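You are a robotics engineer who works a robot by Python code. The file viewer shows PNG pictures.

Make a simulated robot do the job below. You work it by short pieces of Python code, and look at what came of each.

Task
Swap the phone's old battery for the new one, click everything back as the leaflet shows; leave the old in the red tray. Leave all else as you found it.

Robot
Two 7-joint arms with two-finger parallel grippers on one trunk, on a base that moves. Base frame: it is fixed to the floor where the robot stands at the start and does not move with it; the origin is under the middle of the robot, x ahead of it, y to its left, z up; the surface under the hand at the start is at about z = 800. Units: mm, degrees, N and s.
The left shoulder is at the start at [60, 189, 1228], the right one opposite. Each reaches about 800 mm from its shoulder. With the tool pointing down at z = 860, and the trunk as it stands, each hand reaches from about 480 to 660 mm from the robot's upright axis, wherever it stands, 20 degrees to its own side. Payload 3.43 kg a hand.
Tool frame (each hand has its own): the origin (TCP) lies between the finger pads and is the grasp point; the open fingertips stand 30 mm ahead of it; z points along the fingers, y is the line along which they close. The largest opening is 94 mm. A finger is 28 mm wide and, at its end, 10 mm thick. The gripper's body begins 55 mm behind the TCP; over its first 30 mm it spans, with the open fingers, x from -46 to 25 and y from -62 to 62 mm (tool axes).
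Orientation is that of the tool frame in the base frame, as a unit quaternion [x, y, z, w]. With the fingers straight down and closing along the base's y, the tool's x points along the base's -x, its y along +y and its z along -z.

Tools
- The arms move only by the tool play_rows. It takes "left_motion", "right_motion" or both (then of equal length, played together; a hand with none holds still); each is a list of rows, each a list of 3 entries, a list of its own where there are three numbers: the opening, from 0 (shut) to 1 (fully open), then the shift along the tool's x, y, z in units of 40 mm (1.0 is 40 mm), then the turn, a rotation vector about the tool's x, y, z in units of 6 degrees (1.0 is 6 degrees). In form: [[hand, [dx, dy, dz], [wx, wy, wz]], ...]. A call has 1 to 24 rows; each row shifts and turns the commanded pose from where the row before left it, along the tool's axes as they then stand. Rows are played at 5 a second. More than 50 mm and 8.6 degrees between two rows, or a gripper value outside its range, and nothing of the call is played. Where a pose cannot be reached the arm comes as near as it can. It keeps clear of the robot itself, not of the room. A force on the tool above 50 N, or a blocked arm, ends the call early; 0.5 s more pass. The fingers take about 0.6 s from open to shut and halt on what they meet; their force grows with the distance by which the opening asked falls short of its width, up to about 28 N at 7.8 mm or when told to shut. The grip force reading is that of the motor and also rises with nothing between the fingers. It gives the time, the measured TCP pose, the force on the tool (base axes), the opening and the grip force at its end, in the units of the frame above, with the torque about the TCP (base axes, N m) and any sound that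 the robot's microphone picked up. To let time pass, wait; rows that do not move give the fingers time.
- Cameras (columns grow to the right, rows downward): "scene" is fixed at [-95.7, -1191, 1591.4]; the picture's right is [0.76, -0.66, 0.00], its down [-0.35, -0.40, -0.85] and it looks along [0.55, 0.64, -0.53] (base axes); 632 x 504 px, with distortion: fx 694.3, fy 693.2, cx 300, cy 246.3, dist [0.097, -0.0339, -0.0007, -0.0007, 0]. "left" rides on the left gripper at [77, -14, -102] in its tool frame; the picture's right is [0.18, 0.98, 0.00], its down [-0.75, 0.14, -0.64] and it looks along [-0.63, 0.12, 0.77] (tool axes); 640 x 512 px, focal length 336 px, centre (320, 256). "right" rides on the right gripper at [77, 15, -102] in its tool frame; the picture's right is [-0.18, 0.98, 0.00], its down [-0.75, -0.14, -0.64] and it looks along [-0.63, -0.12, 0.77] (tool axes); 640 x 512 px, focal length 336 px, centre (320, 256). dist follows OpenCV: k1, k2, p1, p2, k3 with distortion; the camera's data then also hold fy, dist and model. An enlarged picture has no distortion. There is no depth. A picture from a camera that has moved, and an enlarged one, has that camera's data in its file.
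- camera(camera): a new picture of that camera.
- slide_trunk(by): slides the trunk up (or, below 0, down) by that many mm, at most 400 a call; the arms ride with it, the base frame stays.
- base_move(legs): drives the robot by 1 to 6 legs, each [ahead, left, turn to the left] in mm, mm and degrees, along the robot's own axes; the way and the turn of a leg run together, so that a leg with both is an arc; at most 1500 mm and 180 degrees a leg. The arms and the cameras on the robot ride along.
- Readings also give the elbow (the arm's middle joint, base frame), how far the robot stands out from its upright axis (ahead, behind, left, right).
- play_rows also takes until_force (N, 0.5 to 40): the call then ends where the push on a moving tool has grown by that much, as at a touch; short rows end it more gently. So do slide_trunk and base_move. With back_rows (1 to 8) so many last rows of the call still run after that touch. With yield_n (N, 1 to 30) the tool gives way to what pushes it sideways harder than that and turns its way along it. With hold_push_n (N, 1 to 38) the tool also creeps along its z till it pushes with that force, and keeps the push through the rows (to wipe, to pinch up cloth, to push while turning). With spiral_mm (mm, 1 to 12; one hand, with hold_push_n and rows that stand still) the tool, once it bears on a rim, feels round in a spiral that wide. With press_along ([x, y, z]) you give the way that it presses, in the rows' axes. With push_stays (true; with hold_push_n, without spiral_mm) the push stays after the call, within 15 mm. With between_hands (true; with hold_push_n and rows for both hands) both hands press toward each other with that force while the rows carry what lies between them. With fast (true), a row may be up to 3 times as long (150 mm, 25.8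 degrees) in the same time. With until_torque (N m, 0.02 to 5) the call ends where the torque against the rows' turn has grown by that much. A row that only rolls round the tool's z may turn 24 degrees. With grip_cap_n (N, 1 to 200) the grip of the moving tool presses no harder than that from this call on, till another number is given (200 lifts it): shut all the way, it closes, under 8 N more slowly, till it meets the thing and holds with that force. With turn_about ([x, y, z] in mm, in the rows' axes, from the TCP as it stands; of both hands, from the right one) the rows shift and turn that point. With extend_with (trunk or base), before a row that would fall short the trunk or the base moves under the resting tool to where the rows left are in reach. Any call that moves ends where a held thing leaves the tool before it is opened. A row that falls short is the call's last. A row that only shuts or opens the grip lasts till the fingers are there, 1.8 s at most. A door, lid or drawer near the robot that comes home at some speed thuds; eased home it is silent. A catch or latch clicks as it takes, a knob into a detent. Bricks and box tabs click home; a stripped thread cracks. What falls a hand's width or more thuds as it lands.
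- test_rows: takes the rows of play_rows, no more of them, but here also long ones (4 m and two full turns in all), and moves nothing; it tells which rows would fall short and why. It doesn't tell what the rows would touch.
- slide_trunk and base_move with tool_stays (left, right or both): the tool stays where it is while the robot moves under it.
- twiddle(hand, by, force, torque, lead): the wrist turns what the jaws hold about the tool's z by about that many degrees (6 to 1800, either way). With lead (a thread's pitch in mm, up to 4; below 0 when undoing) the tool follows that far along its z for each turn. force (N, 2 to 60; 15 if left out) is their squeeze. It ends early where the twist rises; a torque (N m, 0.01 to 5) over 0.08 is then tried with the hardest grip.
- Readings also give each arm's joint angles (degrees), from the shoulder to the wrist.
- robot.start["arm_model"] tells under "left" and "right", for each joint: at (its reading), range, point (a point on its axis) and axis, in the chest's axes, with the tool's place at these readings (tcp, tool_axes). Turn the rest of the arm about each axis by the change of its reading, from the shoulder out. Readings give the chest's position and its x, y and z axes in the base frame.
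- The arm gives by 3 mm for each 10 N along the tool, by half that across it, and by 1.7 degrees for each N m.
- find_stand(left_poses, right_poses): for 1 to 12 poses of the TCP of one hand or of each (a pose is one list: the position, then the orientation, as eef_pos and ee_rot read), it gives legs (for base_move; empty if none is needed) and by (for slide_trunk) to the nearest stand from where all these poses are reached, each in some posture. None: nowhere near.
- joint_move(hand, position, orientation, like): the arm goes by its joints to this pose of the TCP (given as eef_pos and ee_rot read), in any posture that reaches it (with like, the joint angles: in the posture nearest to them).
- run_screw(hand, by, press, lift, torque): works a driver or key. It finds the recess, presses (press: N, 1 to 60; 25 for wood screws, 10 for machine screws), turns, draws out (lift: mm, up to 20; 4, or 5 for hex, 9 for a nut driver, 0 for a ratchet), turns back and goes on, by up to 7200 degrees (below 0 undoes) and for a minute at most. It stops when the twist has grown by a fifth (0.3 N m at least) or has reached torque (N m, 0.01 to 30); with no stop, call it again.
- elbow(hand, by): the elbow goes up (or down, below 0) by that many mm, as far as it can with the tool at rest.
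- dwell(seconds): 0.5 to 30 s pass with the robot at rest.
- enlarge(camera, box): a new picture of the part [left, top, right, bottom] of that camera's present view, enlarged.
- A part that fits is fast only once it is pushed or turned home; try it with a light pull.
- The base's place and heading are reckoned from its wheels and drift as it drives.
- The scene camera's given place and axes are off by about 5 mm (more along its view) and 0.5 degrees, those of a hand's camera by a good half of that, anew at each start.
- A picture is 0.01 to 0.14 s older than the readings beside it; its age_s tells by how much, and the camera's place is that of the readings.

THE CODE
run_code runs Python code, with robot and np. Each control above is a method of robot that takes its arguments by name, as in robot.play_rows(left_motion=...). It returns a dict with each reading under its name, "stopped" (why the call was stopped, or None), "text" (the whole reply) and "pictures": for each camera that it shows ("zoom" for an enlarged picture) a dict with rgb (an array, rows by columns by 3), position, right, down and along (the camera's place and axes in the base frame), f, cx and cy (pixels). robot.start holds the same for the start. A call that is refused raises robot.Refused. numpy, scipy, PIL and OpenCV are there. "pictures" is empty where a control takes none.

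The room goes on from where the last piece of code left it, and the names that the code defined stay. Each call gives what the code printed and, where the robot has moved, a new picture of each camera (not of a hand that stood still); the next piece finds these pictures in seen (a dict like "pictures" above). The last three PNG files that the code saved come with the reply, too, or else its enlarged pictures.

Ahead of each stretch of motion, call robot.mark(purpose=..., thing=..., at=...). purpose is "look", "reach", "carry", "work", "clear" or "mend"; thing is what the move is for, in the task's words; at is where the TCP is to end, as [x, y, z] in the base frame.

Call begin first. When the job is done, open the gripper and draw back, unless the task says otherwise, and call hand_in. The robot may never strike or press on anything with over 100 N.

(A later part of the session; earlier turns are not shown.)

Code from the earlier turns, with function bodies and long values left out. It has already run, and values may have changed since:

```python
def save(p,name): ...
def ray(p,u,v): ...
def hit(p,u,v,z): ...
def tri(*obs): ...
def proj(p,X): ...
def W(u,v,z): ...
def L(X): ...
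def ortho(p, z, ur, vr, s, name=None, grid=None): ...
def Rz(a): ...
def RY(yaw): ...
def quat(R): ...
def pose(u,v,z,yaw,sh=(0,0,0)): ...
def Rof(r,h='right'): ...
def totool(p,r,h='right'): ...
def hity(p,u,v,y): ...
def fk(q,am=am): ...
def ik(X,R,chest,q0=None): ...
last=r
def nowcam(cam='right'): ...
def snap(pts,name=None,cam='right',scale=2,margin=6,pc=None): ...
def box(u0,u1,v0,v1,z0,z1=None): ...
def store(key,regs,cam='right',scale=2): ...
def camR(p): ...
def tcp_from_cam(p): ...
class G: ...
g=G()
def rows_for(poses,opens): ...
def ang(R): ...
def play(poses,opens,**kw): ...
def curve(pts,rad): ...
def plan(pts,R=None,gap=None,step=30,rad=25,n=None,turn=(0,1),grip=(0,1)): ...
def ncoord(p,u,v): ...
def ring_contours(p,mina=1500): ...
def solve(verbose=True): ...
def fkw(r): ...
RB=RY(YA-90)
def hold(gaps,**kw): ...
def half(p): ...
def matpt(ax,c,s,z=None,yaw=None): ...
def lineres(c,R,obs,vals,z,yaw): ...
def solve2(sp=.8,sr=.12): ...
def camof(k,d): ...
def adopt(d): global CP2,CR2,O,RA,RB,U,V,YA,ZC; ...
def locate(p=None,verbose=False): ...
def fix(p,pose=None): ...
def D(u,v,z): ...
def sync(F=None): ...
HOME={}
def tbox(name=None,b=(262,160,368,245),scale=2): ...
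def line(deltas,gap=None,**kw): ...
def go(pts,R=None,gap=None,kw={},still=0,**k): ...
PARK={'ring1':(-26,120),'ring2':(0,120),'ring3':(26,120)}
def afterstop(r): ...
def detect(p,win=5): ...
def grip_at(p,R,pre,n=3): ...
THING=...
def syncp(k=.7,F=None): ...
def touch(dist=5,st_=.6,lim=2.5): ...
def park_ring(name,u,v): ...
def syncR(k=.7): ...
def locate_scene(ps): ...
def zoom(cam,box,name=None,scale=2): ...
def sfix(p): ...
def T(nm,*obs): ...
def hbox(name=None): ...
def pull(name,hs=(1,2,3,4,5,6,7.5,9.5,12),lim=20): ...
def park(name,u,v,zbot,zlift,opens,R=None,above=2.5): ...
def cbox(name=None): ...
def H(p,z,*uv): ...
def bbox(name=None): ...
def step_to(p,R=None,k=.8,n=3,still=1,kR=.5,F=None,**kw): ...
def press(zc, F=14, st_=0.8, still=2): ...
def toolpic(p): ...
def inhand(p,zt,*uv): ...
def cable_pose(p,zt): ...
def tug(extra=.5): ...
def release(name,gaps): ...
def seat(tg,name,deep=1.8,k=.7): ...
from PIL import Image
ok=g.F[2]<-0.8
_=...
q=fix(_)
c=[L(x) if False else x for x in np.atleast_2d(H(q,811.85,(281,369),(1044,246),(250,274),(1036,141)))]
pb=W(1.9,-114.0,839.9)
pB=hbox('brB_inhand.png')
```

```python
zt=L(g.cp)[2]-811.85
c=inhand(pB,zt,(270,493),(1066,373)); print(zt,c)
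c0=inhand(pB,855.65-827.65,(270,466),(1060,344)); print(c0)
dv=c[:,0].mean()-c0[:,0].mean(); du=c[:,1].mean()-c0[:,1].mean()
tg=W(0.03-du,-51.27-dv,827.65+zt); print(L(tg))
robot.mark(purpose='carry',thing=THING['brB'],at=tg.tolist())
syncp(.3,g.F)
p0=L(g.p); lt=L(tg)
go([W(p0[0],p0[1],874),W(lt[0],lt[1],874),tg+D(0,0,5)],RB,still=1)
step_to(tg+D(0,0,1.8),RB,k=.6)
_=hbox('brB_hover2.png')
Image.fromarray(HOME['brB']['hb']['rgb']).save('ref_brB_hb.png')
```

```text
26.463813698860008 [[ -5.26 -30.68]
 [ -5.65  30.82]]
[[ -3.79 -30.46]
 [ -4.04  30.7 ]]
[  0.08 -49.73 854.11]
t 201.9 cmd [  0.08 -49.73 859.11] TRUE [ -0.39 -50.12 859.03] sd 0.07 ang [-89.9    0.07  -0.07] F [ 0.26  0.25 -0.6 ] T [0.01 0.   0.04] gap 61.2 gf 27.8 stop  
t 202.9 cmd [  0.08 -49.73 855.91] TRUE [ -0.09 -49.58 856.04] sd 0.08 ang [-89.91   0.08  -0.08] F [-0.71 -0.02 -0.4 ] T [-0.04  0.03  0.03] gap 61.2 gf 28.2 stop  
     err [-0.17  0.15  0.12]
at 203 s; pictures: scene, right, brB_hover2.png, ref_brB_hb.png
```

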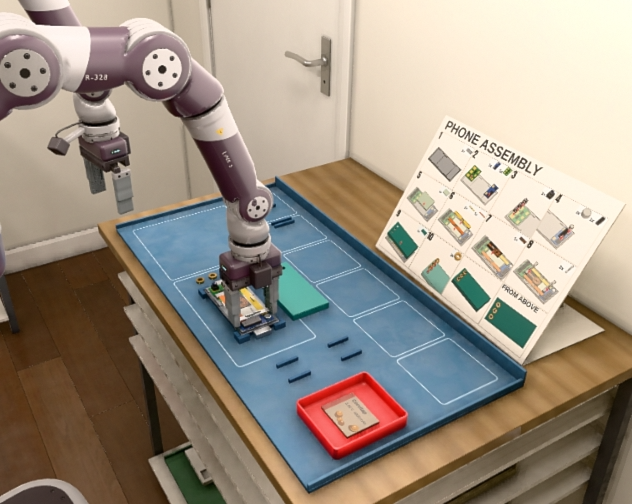

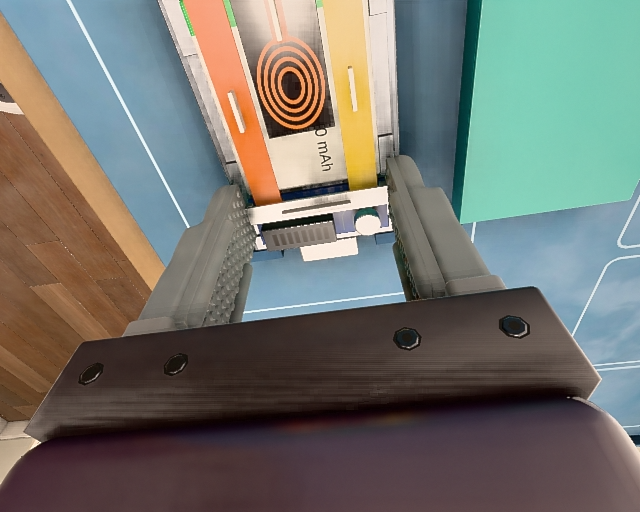

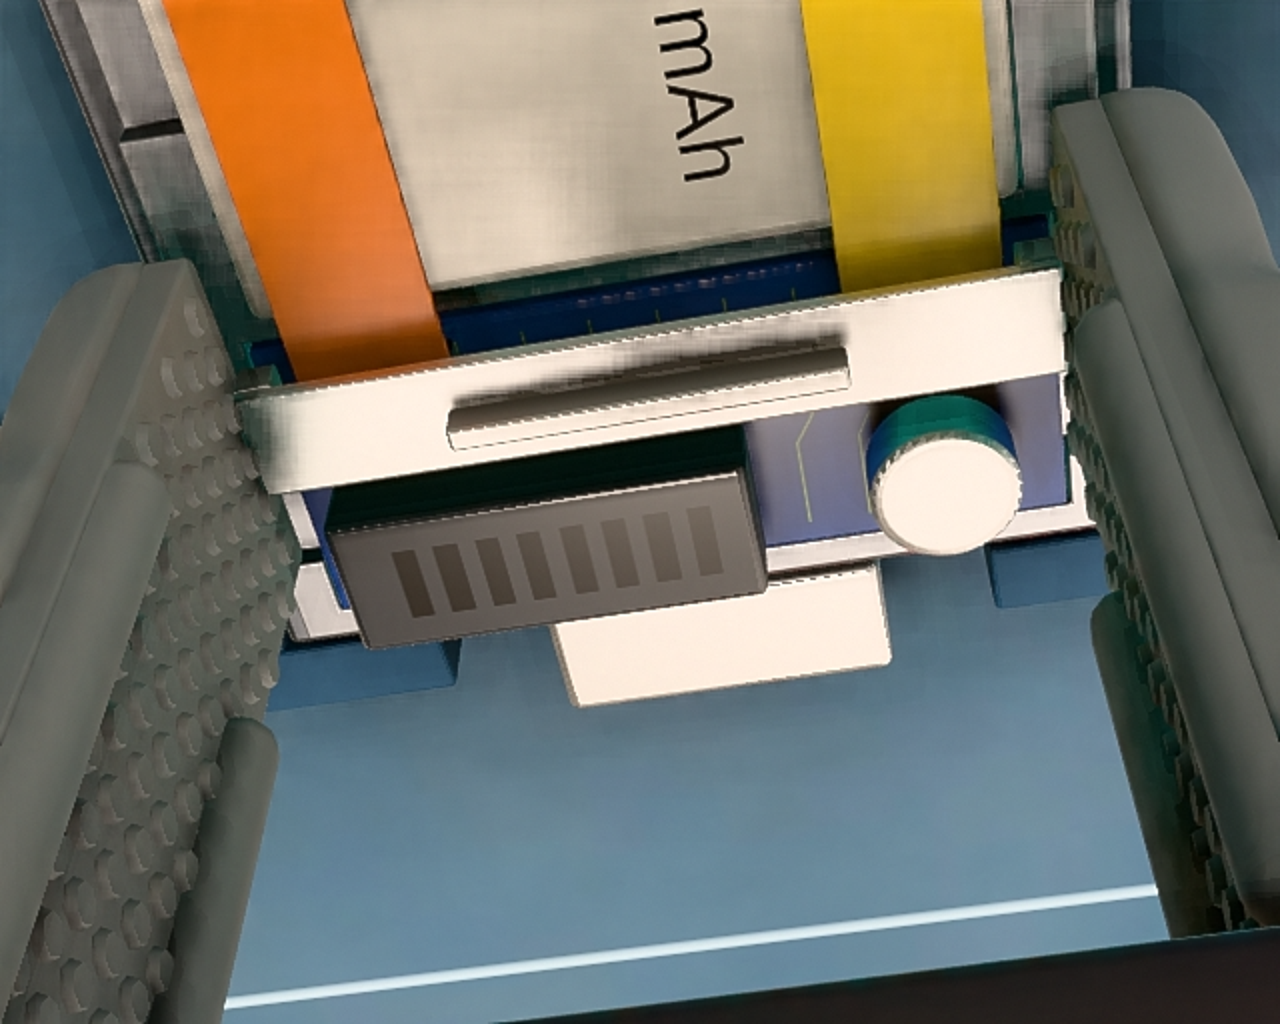

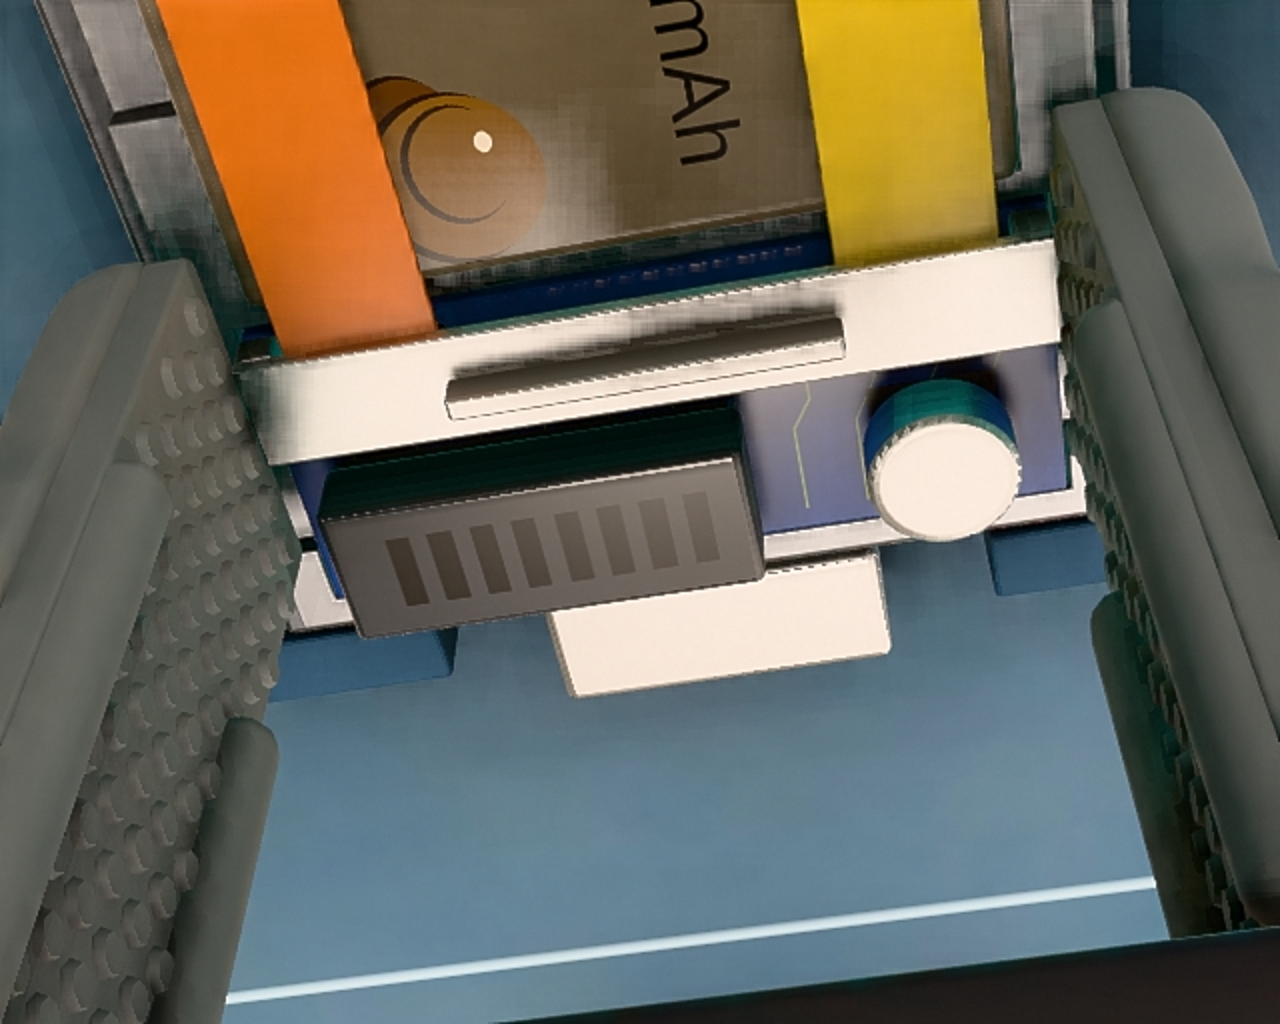

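```python
r,e=seat(tg,'brB')
print(r.get('heard'),e)
_=hbox('brB_seat.png')
```

```text
t 204.4 cmd [  0.08 -49.73 852.31] TRUE [ -0.13 -49.75 853.56] sd 0.08 ang [-89.9   -0.01  -0.17] Fmean [-0.73 -1.8   5.11] T [-0.07 -0.03 -0.02] gap 61.2 gf 28.2 stop  {'heard': 'snap'}
     err [-0.22 -0.02 -0.55]
snap [-0.22 -0.02 -0.55]
at 204 s; pictures: scene, brB_seat.png
```

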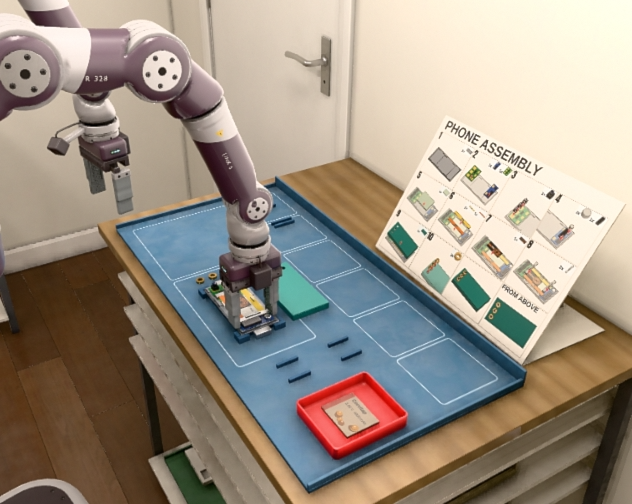

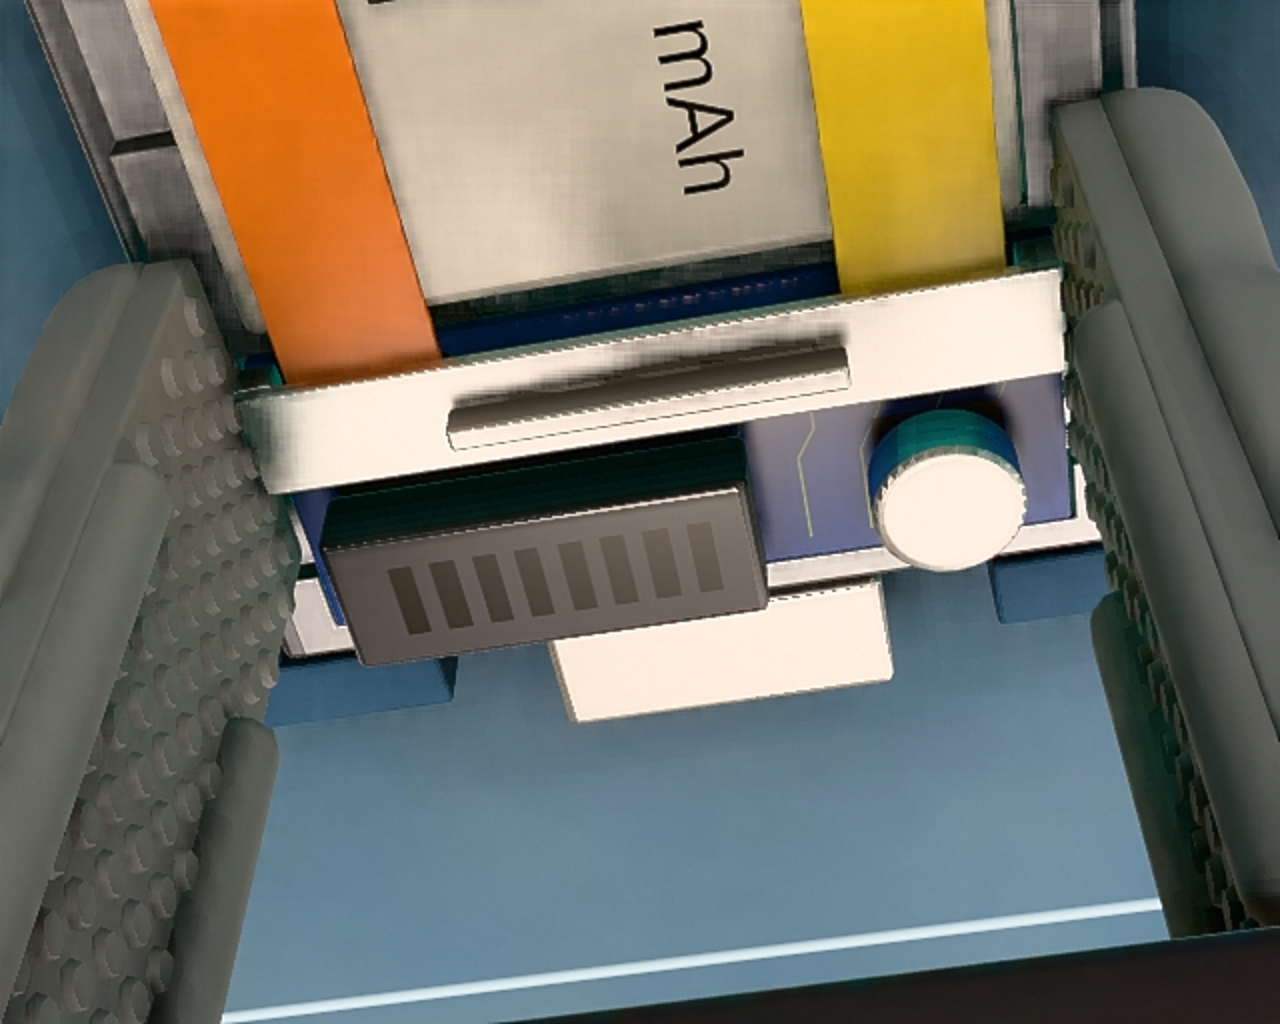

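```python
tug(1.2)
ok=g.F[2]<-0.8
print('held',ok)
if ok:
    release('brB',[63,68])
    print(PARK['cover'][0])
    pb=W(*PARK['cover'][0]) if np.linalg.norm(PARK['cover'][0][:2])<200 else PARK['cover'][0].copy()
    lb=L(pb); print(lb)
    robot.mark(purpose='reach',thing=THING['cover'],at=pb.tolist())
    p0=L(g.p)
    go([W(p0[0],p0[1],876),W(lb[0],lb[1],876),pb+D(0,0,15)],RB,gap=85,still=1)
    cv=zoom('right',[110,0,520,328],'cover_hover.png')
```

```text
t 205.5 cmd [ -0.03 -50.   855.2 ] TRUE [  0.06 -49.45 854.53] sd 0.08 ang [-89.91   0.1   -0.08] Fmean [ 0.23 -0.23  0.36] T [0. 0. 0.] gap 61.2 gf 27.8 stop  {'heard': 'pop'}
     rose 0.97
held False
at 206 s; pictures: scene
```

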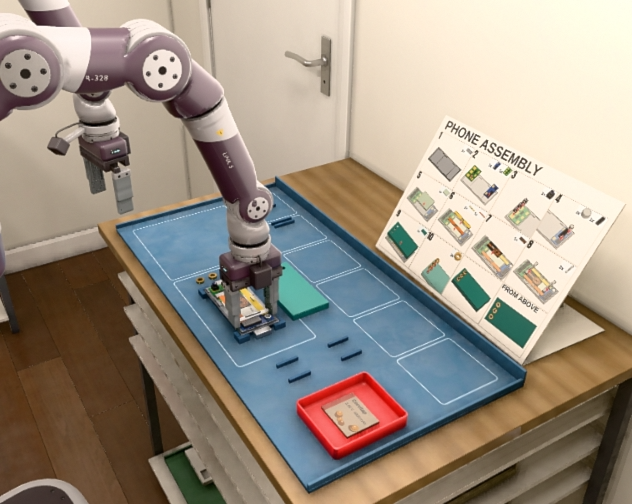

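```python
robot.mark(purpose='mend',thing=THING['brB'],at=(tg+D(0,0,4)).tolist())
tg=W(0.0,-49.70,853.75)
step_to(tg+D(0,0,4.5),RB,k=.5)
_=hbox('brB_clear.png')
print(last['text'][:1500])
```

```text
t 206.4 cmd [ -0.   -49.7  858.25] TRUE [  0.49 -49.34 857.44] sd 0.08 ang [-90.42  -0.15   0.29] F [-0.27  0.97 -0.2 ] T [ 0.   -0.01  0.01] gap 61.2 gf 28.0 stop  
     err [ 0.49  0.36 -0.81]
t: 206.4
left_eef_pos: [407.5, -72.8, 977.5]
left_ee_rot: [-0.002, 1.0, 0.001, 0.0]
left_contact_force: [-0.4, -0.1, 0.0]
left_ft_torque: [0.02, 0.02, 0.01]
left_finger_gap: 94.2
left_gripper_force: 0.0
left_joint angles: [-21.2, 30.6, 25.2, 103.3, -0.2, 20.8, 21.4]
left_elbow: [282.2, -24.5, 1425.8]
right_eef_pos: [483.2, -401.3, 858.3]
right_ee_rot: [0.768, 0.641, 0.002, -0.002]
right_contact_force: [-0.1, 1.0, -0.2]
right_ft_torque: [0.0, -0.01, 0.01]
right_finger_gap: 61.2
right_gripper_force: 28.0
right_joint angles: [11.2, 53.0, 31.9, 73.6, 0.7, 21.5, 88.6]
right_elbow: [353.3, -377.7, 1303.4]
right joints allow a turn about the tool's z of: [80.0, -260.0]
trunk travel left (down, up): [-800.0, 190.0]
robot x, y, heading: [9.0, -134.5, 0.2]
stands out: [526.0, 230.0, 273.0, 319.0]
chest position: [12.7, -133.2, 1226.8]
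chest axes: [[1.0, 0.0034, -0.002], [-0.0034, 1.0, 0.0007], [0.002, -0.0007, 1.0]]
at 206 s; pictures: scene, right, brB_clear.png
```

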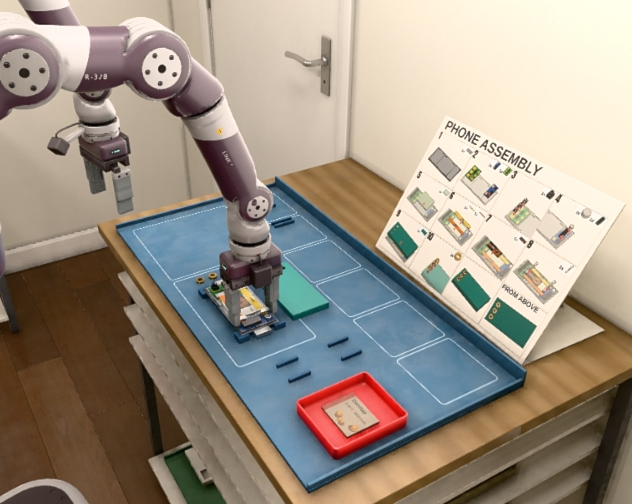

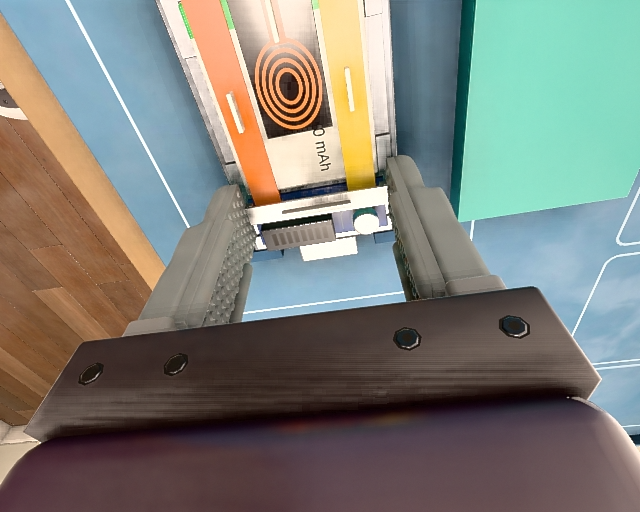

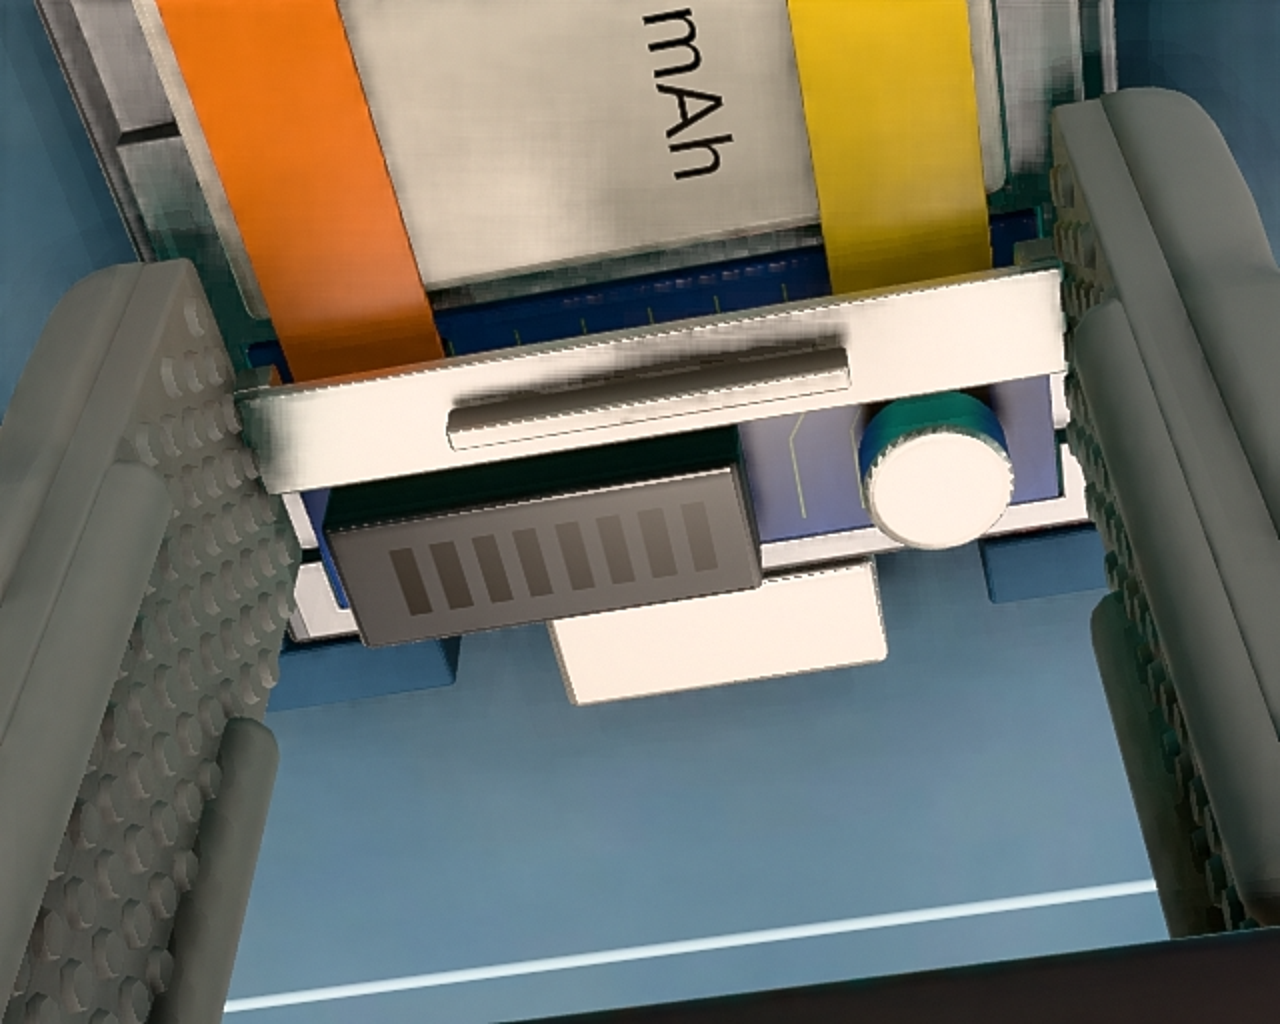

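```python
step_to(tg+D(0,0,1.8),RB,k=.4,kR=.3)
e=L(g.cp)-L(tg)
if np.hypot(e[0],e[1])<0.6:
    r,e=seat(tg,'brB',deep=2.6,k=.5)
    print(r.get('heard'),e)
_=hbox('brB_seat.png')
```

```text
t 207.3 cmd [ -0.   -49.7  855.55] TRUE [  0.8  -49.13 856.42] sd 0.09 ang [-90.3   -0.06   0.21] F [-1.21 -0.62  0.5 ] T [-0.04  0.03 -0.04] gap 61.2 gf 27.8 stop  
     err [0.8  0.57 0.87]
at 207 s; pictures: scene, brB_seat.png
```

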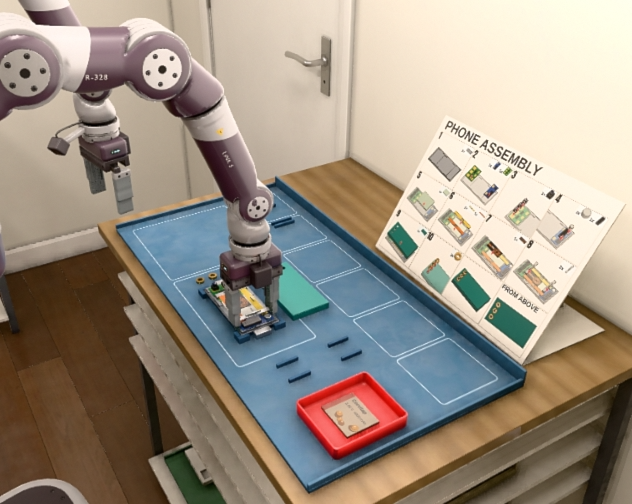

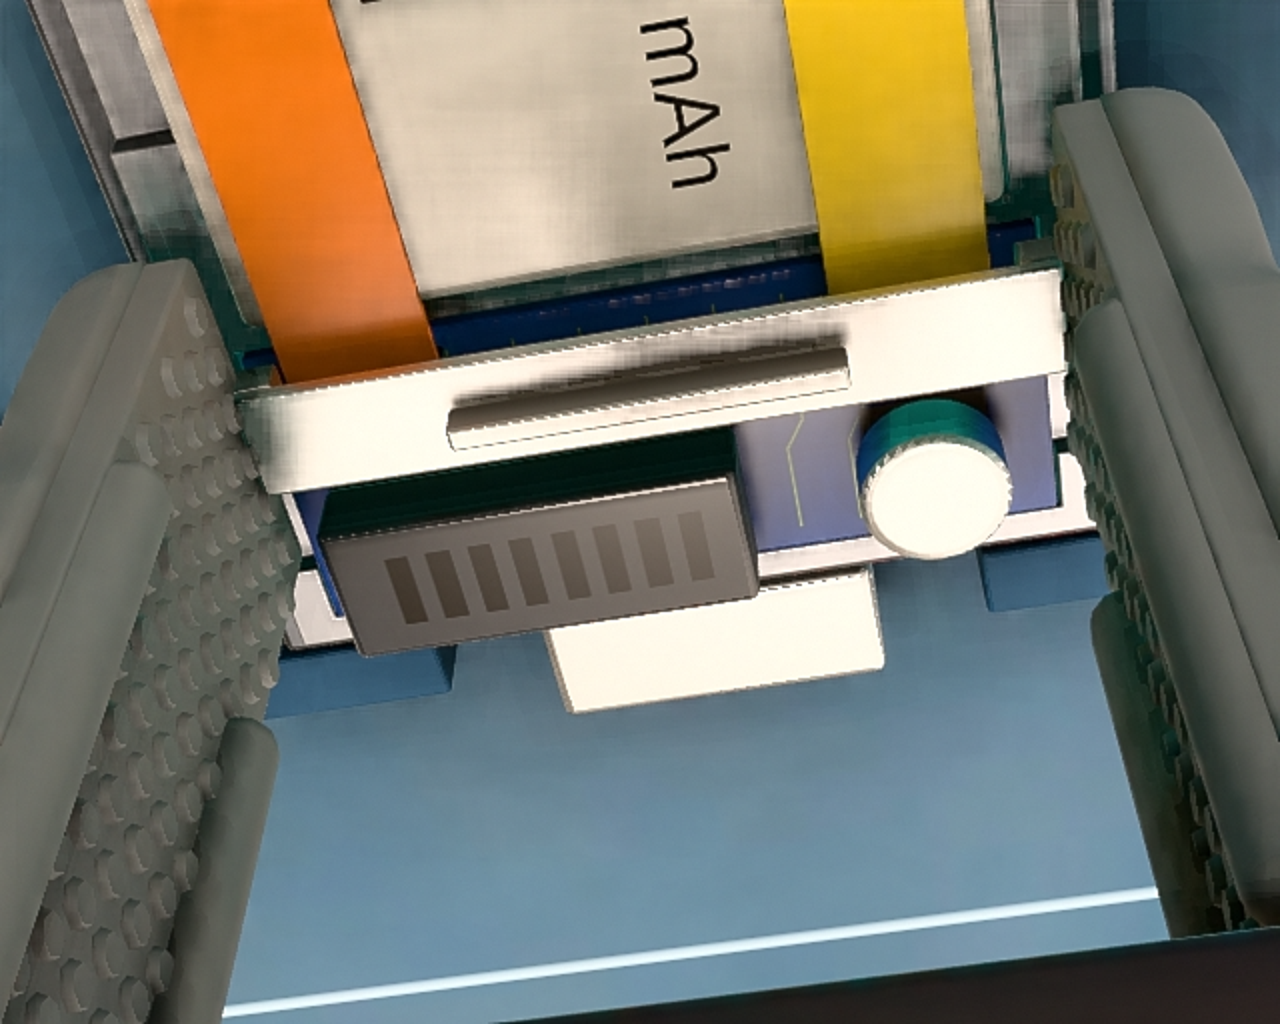

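```python
step_to(tg+D(0,0,1.5),RB,k=.8,kR=.6)
e=L(g.cp)-L(tg)
if np.hypot(e[0],e[1])<0.6:
    r,e=seat(tg,'brB',deep=2.4,k=.5)
    print(r.get('heard'),e)
_=hbox('brB_seat.png')
```

```text
t 208.3 cmd [ -0.   -49.7  855.25] TRUE [ -0.59 -50.18 854.16] sd 0.09 ang [-90.19  -0.21   0.14] F [0.8  0.65 1.8 ] T [-0.01 -0.    0.01] gap 61.2 gf 28.3 stop  
     err [-0.59 -0.48 -1.09]
at 208 s; pictures: scene, brB_seat.png
```

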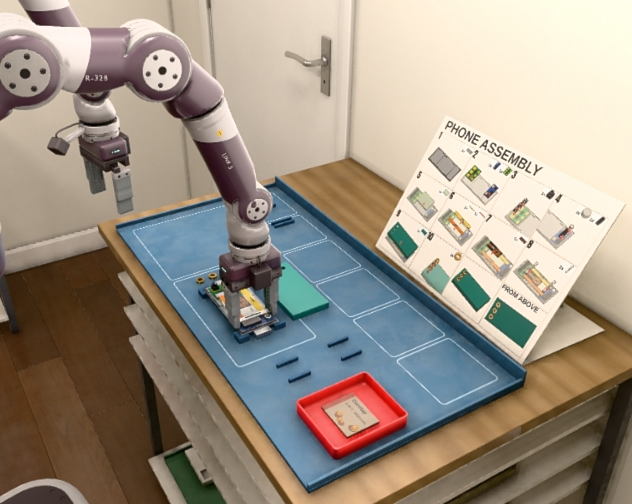

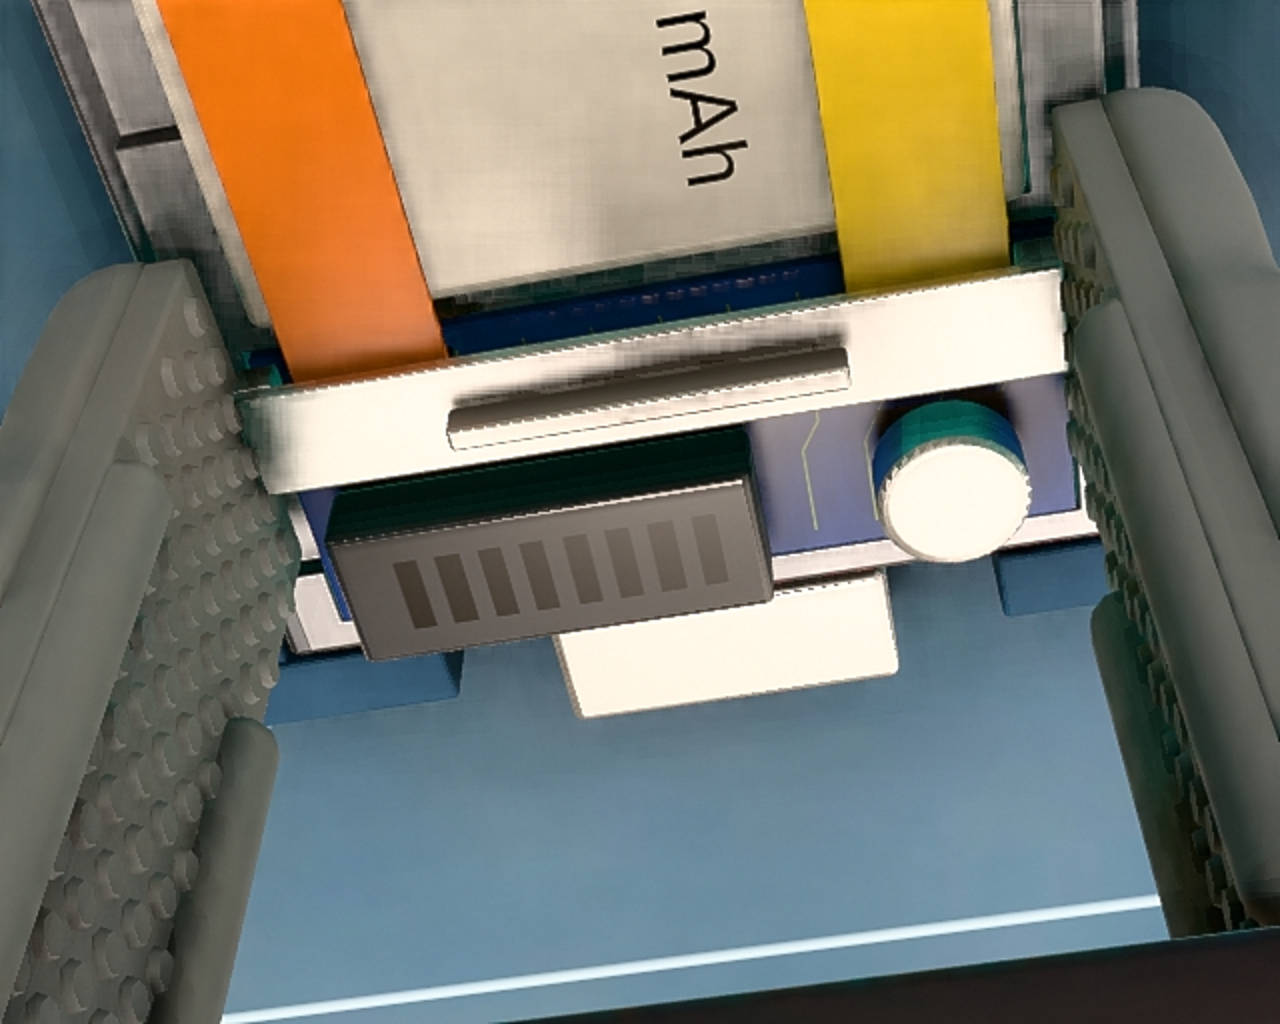

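```python
r,e=seat(tg,'brB',deep=2.0,k=.55)
print(r.get('heard'),e)
_=hbox('brB_seat.png')
```

```text
t 209.7 cmd [ -0.   -49.7  851.75] TRUE [ -0.39 -50.02 853.59] sd 0.08 ang [-89.79  -0.22  -0.19] Fmean [ 0.93 -1.46  5.54] T [-0.08  0.06  0.01] gap 61.2 gf 28.6 stop  
     err [-0.39 -0.32 -0.16]
None [-0.39 -0.32 -0.16]
at 210 s; pictures: scene, brB_seat.png
```

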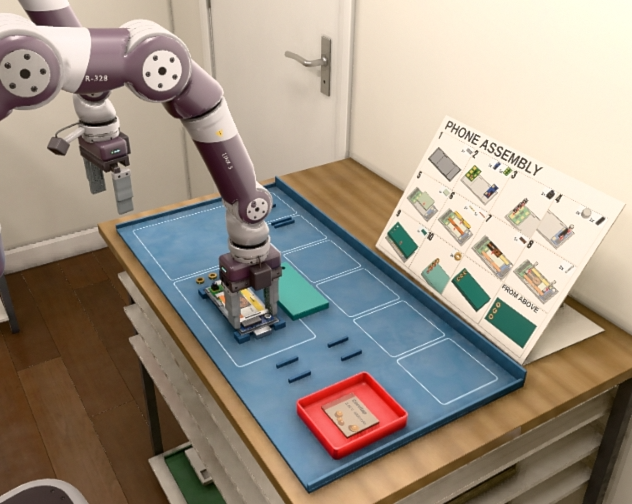

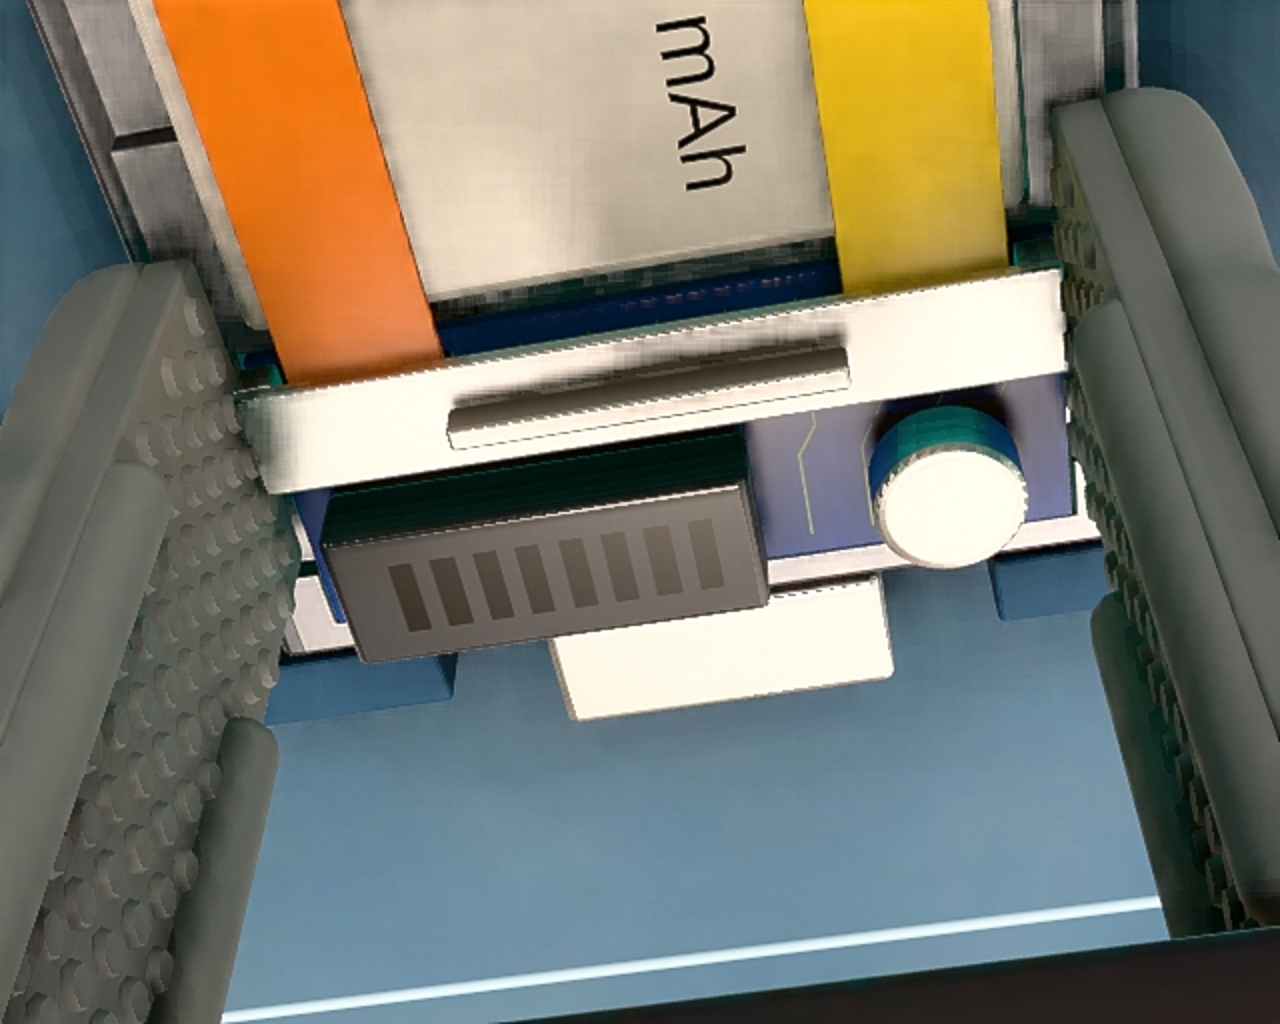

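```python
robot.mark(purpose='work',thing=THING['brB'],at=tg.tolist())
r=line([D(0.1,0.1,-0.7),D(0.1,0.1,-0.7),D(0,0,0),D(0,0,0)])
print(r.get('heard'))
```

```text
t 210.6 cmd [ -0.   -49.7  851.75] TRUE [ -0.34 -49.99 853.55] sd 0.09 ang [-89.78  -0.13  -0.16] F [-1.03 -1.09  6.9 ] T [-0.03  0.09 -0.01] gap 61.2 gf 27.8 stop  
None
at 211 s; pictures: scene
```

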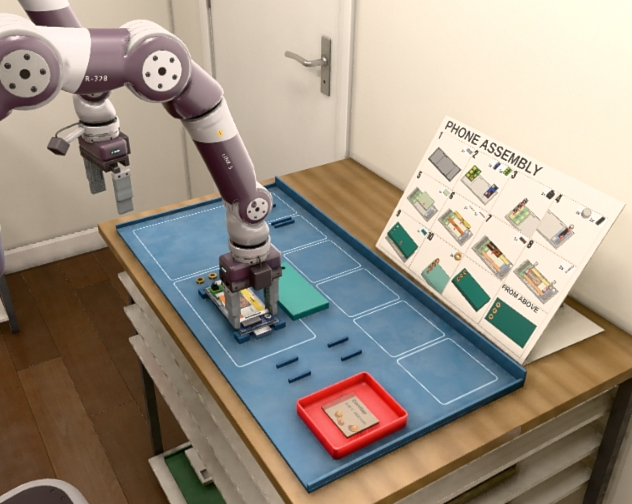

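```python
import dis
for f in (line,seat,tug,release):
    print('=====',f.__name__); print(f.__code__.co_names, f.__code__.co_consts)
dis.dis(line)
dis.dis(tug)
```

```text
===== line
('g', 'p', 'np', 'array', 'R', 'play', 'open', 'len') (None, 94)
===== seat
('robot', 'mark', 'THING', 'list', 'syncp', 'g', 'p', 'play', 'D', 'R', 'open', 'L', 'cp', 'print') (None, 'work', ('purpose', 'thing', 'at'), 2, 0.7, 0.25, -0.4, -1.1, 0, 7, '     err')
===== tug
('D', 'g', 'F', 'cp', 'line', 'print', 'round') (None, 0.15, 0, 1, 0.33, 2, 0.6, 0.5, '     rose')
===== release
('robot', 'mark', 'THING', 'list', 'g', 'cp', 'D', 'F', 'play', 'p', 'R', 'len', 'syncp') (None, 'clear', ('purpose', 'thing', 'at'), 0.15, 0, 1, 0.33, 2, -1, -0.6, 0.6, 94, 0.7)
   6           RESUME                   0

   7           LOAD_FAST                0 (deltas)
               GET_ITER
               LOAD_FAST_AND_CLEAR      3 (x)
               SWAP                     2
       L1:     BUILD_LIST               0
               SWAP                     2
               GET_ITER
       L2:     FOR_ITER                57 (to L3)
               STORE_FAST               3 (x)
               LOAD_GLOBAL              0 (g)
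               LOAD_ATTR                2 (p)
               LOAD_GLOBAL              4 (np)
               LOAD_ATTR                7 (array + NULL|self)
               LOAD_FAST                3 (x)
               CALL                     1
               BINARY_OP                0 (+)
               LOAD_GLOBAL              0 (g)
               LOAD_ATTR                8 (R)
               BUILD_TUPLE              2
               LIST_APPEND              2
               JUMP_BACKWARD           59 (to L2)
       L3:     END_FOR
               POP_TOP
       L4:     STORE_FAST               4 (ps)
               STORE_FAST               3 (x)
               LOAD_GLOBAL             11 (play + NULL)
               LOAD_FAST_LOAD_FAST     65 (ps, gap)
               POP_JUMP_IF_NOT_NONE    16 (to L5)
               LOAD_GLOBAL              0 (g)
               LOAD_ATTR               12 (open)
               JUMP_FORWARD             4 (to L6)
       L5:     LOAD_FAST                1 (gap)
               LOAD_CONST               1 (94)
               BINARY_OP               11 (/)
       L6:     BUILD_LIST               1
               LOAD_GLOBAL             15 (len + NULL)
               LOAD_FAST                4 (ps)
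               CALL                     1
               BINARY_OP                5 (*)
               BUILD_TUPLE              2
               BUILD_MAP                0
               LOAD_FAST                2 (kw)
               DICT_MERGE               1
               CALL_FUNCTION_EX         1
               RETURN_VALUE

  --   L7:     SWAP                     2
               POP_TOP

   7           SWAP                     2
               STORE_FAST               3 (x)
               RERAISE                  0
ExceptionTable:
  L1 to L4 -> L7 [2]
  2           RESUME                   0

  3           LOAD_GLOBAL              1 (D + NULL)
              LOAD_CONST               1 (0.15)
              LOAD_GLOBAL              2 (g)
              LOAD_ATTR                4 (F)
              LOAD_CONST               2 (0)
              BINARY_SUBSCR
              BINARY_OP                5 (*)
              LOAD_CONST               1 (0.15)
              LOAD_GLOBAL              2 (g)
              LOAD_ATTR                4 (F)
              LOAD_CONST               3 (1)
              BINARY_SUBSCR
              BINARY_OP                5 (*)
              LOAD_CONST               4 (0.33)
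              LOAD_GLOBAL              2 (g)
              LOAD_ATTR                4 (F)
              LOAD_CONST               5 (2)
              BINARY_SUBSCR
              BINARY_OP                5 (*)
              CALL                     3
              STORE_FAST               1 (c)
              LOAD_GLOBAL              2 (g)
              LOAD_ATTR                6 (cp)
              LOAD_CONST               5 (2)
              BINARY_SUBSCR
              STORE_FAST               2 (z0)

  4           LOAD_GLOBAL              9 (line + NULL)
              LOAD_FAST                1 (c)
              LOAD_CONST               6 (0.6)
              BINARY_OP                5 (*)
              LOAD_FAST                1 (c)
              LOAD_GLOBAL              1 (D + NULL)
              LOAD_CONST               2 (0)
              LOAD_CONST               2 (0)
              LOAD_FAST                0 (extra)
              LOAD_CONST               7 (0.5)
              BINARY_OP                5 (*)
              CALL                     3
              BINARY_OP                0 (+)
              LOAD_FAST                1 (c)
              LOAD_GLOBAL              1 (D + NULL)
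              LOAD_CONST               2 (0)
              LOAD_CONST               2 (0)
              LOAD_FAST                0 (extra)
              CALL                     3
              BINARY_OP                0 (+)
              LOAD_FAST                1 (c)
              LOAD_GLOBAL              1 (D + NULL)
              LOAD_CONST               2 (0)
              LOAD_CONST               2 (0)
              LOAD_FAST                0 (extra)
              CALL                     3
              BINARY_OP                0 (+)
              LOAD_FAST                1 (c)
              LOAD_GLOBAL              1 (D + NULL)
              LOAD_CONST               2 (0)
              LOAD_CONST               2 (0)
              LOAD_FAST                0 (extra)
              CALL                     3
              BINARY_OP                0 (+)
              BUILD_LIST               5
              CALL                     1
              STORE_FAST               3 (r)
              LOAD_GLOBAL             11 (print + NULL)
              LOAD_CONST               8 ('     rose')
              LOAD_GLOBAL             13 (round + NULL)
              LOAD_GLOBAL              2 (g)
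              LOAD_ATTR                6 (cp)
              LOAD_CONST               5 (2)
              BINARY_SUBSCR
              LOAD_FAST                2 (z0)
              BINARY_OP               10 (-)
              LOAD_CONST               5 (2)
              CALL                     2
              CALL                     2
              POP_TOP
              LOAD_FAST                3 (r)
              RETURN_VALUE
at 211 s; pictures: none, as the robot has not moved
```

```python
r=line([D(0.1,0.1,-0.8),D(0.2,0.2,-1.6),D(0.2,0.2,-1.6),D(0.2,0.2,-1.6)])
print(r.get('heard'))
```

```text
t 211.5 cmd [  0.2  -49.5  850.15] TRUE [ -0.1  -49.53 853.55] sd 0.08 ang [-89.77  -0.21  -0.22] Fmean [ 0.23 -2.1   8.49] T [-0.13  0.06  0.02] gap 61.2 gf 27.9 stop  
None
at 212 s; pictures: scene
```

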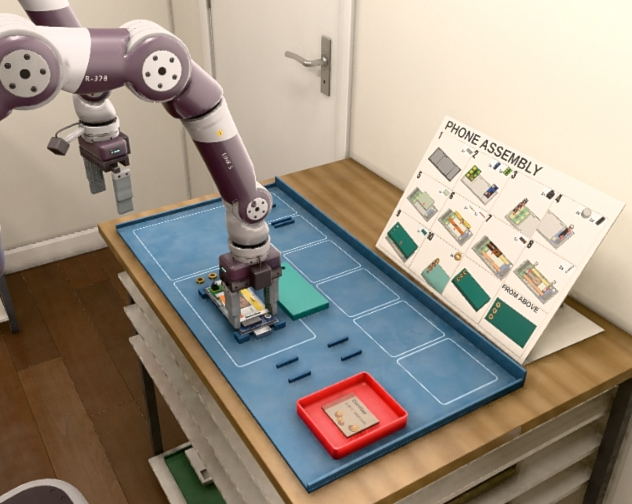

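```python
robot.mark(purpose='mend',thing=THING['brB'],at=(tg+D(0,0,5)).tolist())
tg=W(0.0,-49.65,853.9)
syncp(.5,g.F)
ps=[(tg+D(0,0,h),RB) for h in (0,4,10,15,15,11,7,5,5)]
r=play(ps,[g.open]*len(ps))
print(r.get('heard'))
step_to(tg+D(0,0,1.8),RB,k=.5,kR=.3)
_=hbox('brB_hover3.png')
```

```text
t 213.4 cmd [  0.   -49.65 858.9 ] TRUE [  0.64 -50.06 858.26] sd 0.08 ang [-89.82  -0.17  -0.06] F [-0.67 -0.83  0.  ] T [ 0.02 -0.03 -0.03] gap 61.2 gf 28.2 stop  
None
t 214.3 cmd [  0.   -49.65 855.7 ] TRUE [ -0.28 -49.39 856.43] sd 0.08 ang [-89.81  -0.19  -0.09] F [ 0.47 -0.93 -0.7 ] T [-0.03 -0.04  0.01] gap 61.2 gf 28.0 stop  
     err [-0.28  0.26  0.73]
at 214 s; pictures: scene, brB_hover3.png
```

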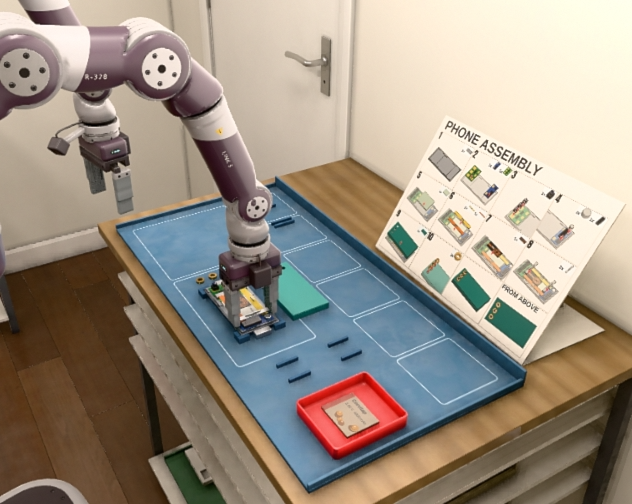

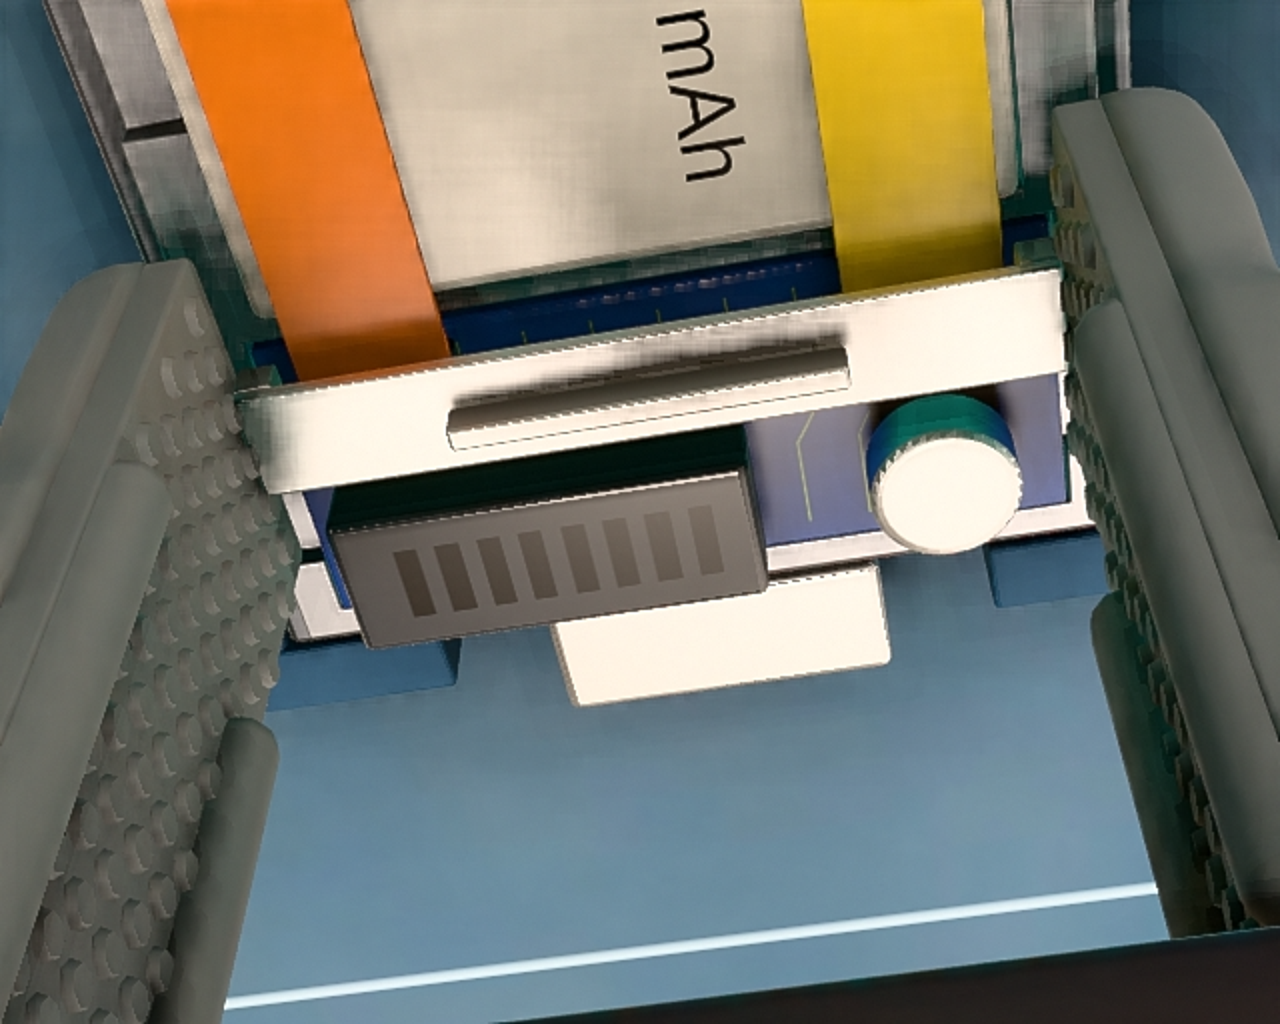

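```python
r,e=seat(tg,'brB',deep=1.8,k=.5)
print(r.get('heard'),e)
```

```text
t 215.8 cmd [  0.   -49.65 852.1 ] TRUE [ -0.28 -49.67 853.61] sd 0.08 ang [-89.85  -0.17  -0.23] Fmean [ 0.31 -4.68  5.27] T [-0.14  0.04  0.  ] gap 61.2 gf 28.1 stop  {'heard': 'snap'}
     err [-0.28 -0.02 -0.29]
snap [-0.28 -0.02 -0.29]
at 216 s; pictures: scene
```

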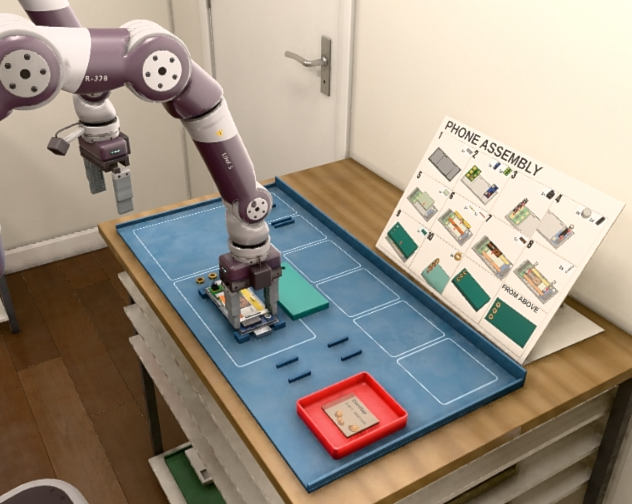

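```python
r=tug(0.55)
print(r.get('heard'))
```

```text
t 216.9 cmd [  0.05 -50.35 854.39] TRUE [ -0.19 -49.65 854.51] sd 0.09 ang [-89.8   -0.17  -0.08] Fmean [ 0.46 -0.34  0.02] T [ 0.01  0.02 -0.04] gap 61.2 gf 27.9 stop  {'heard': 'pop'}
     rose 0.9
pop
at 217 s; pictures: scene
```

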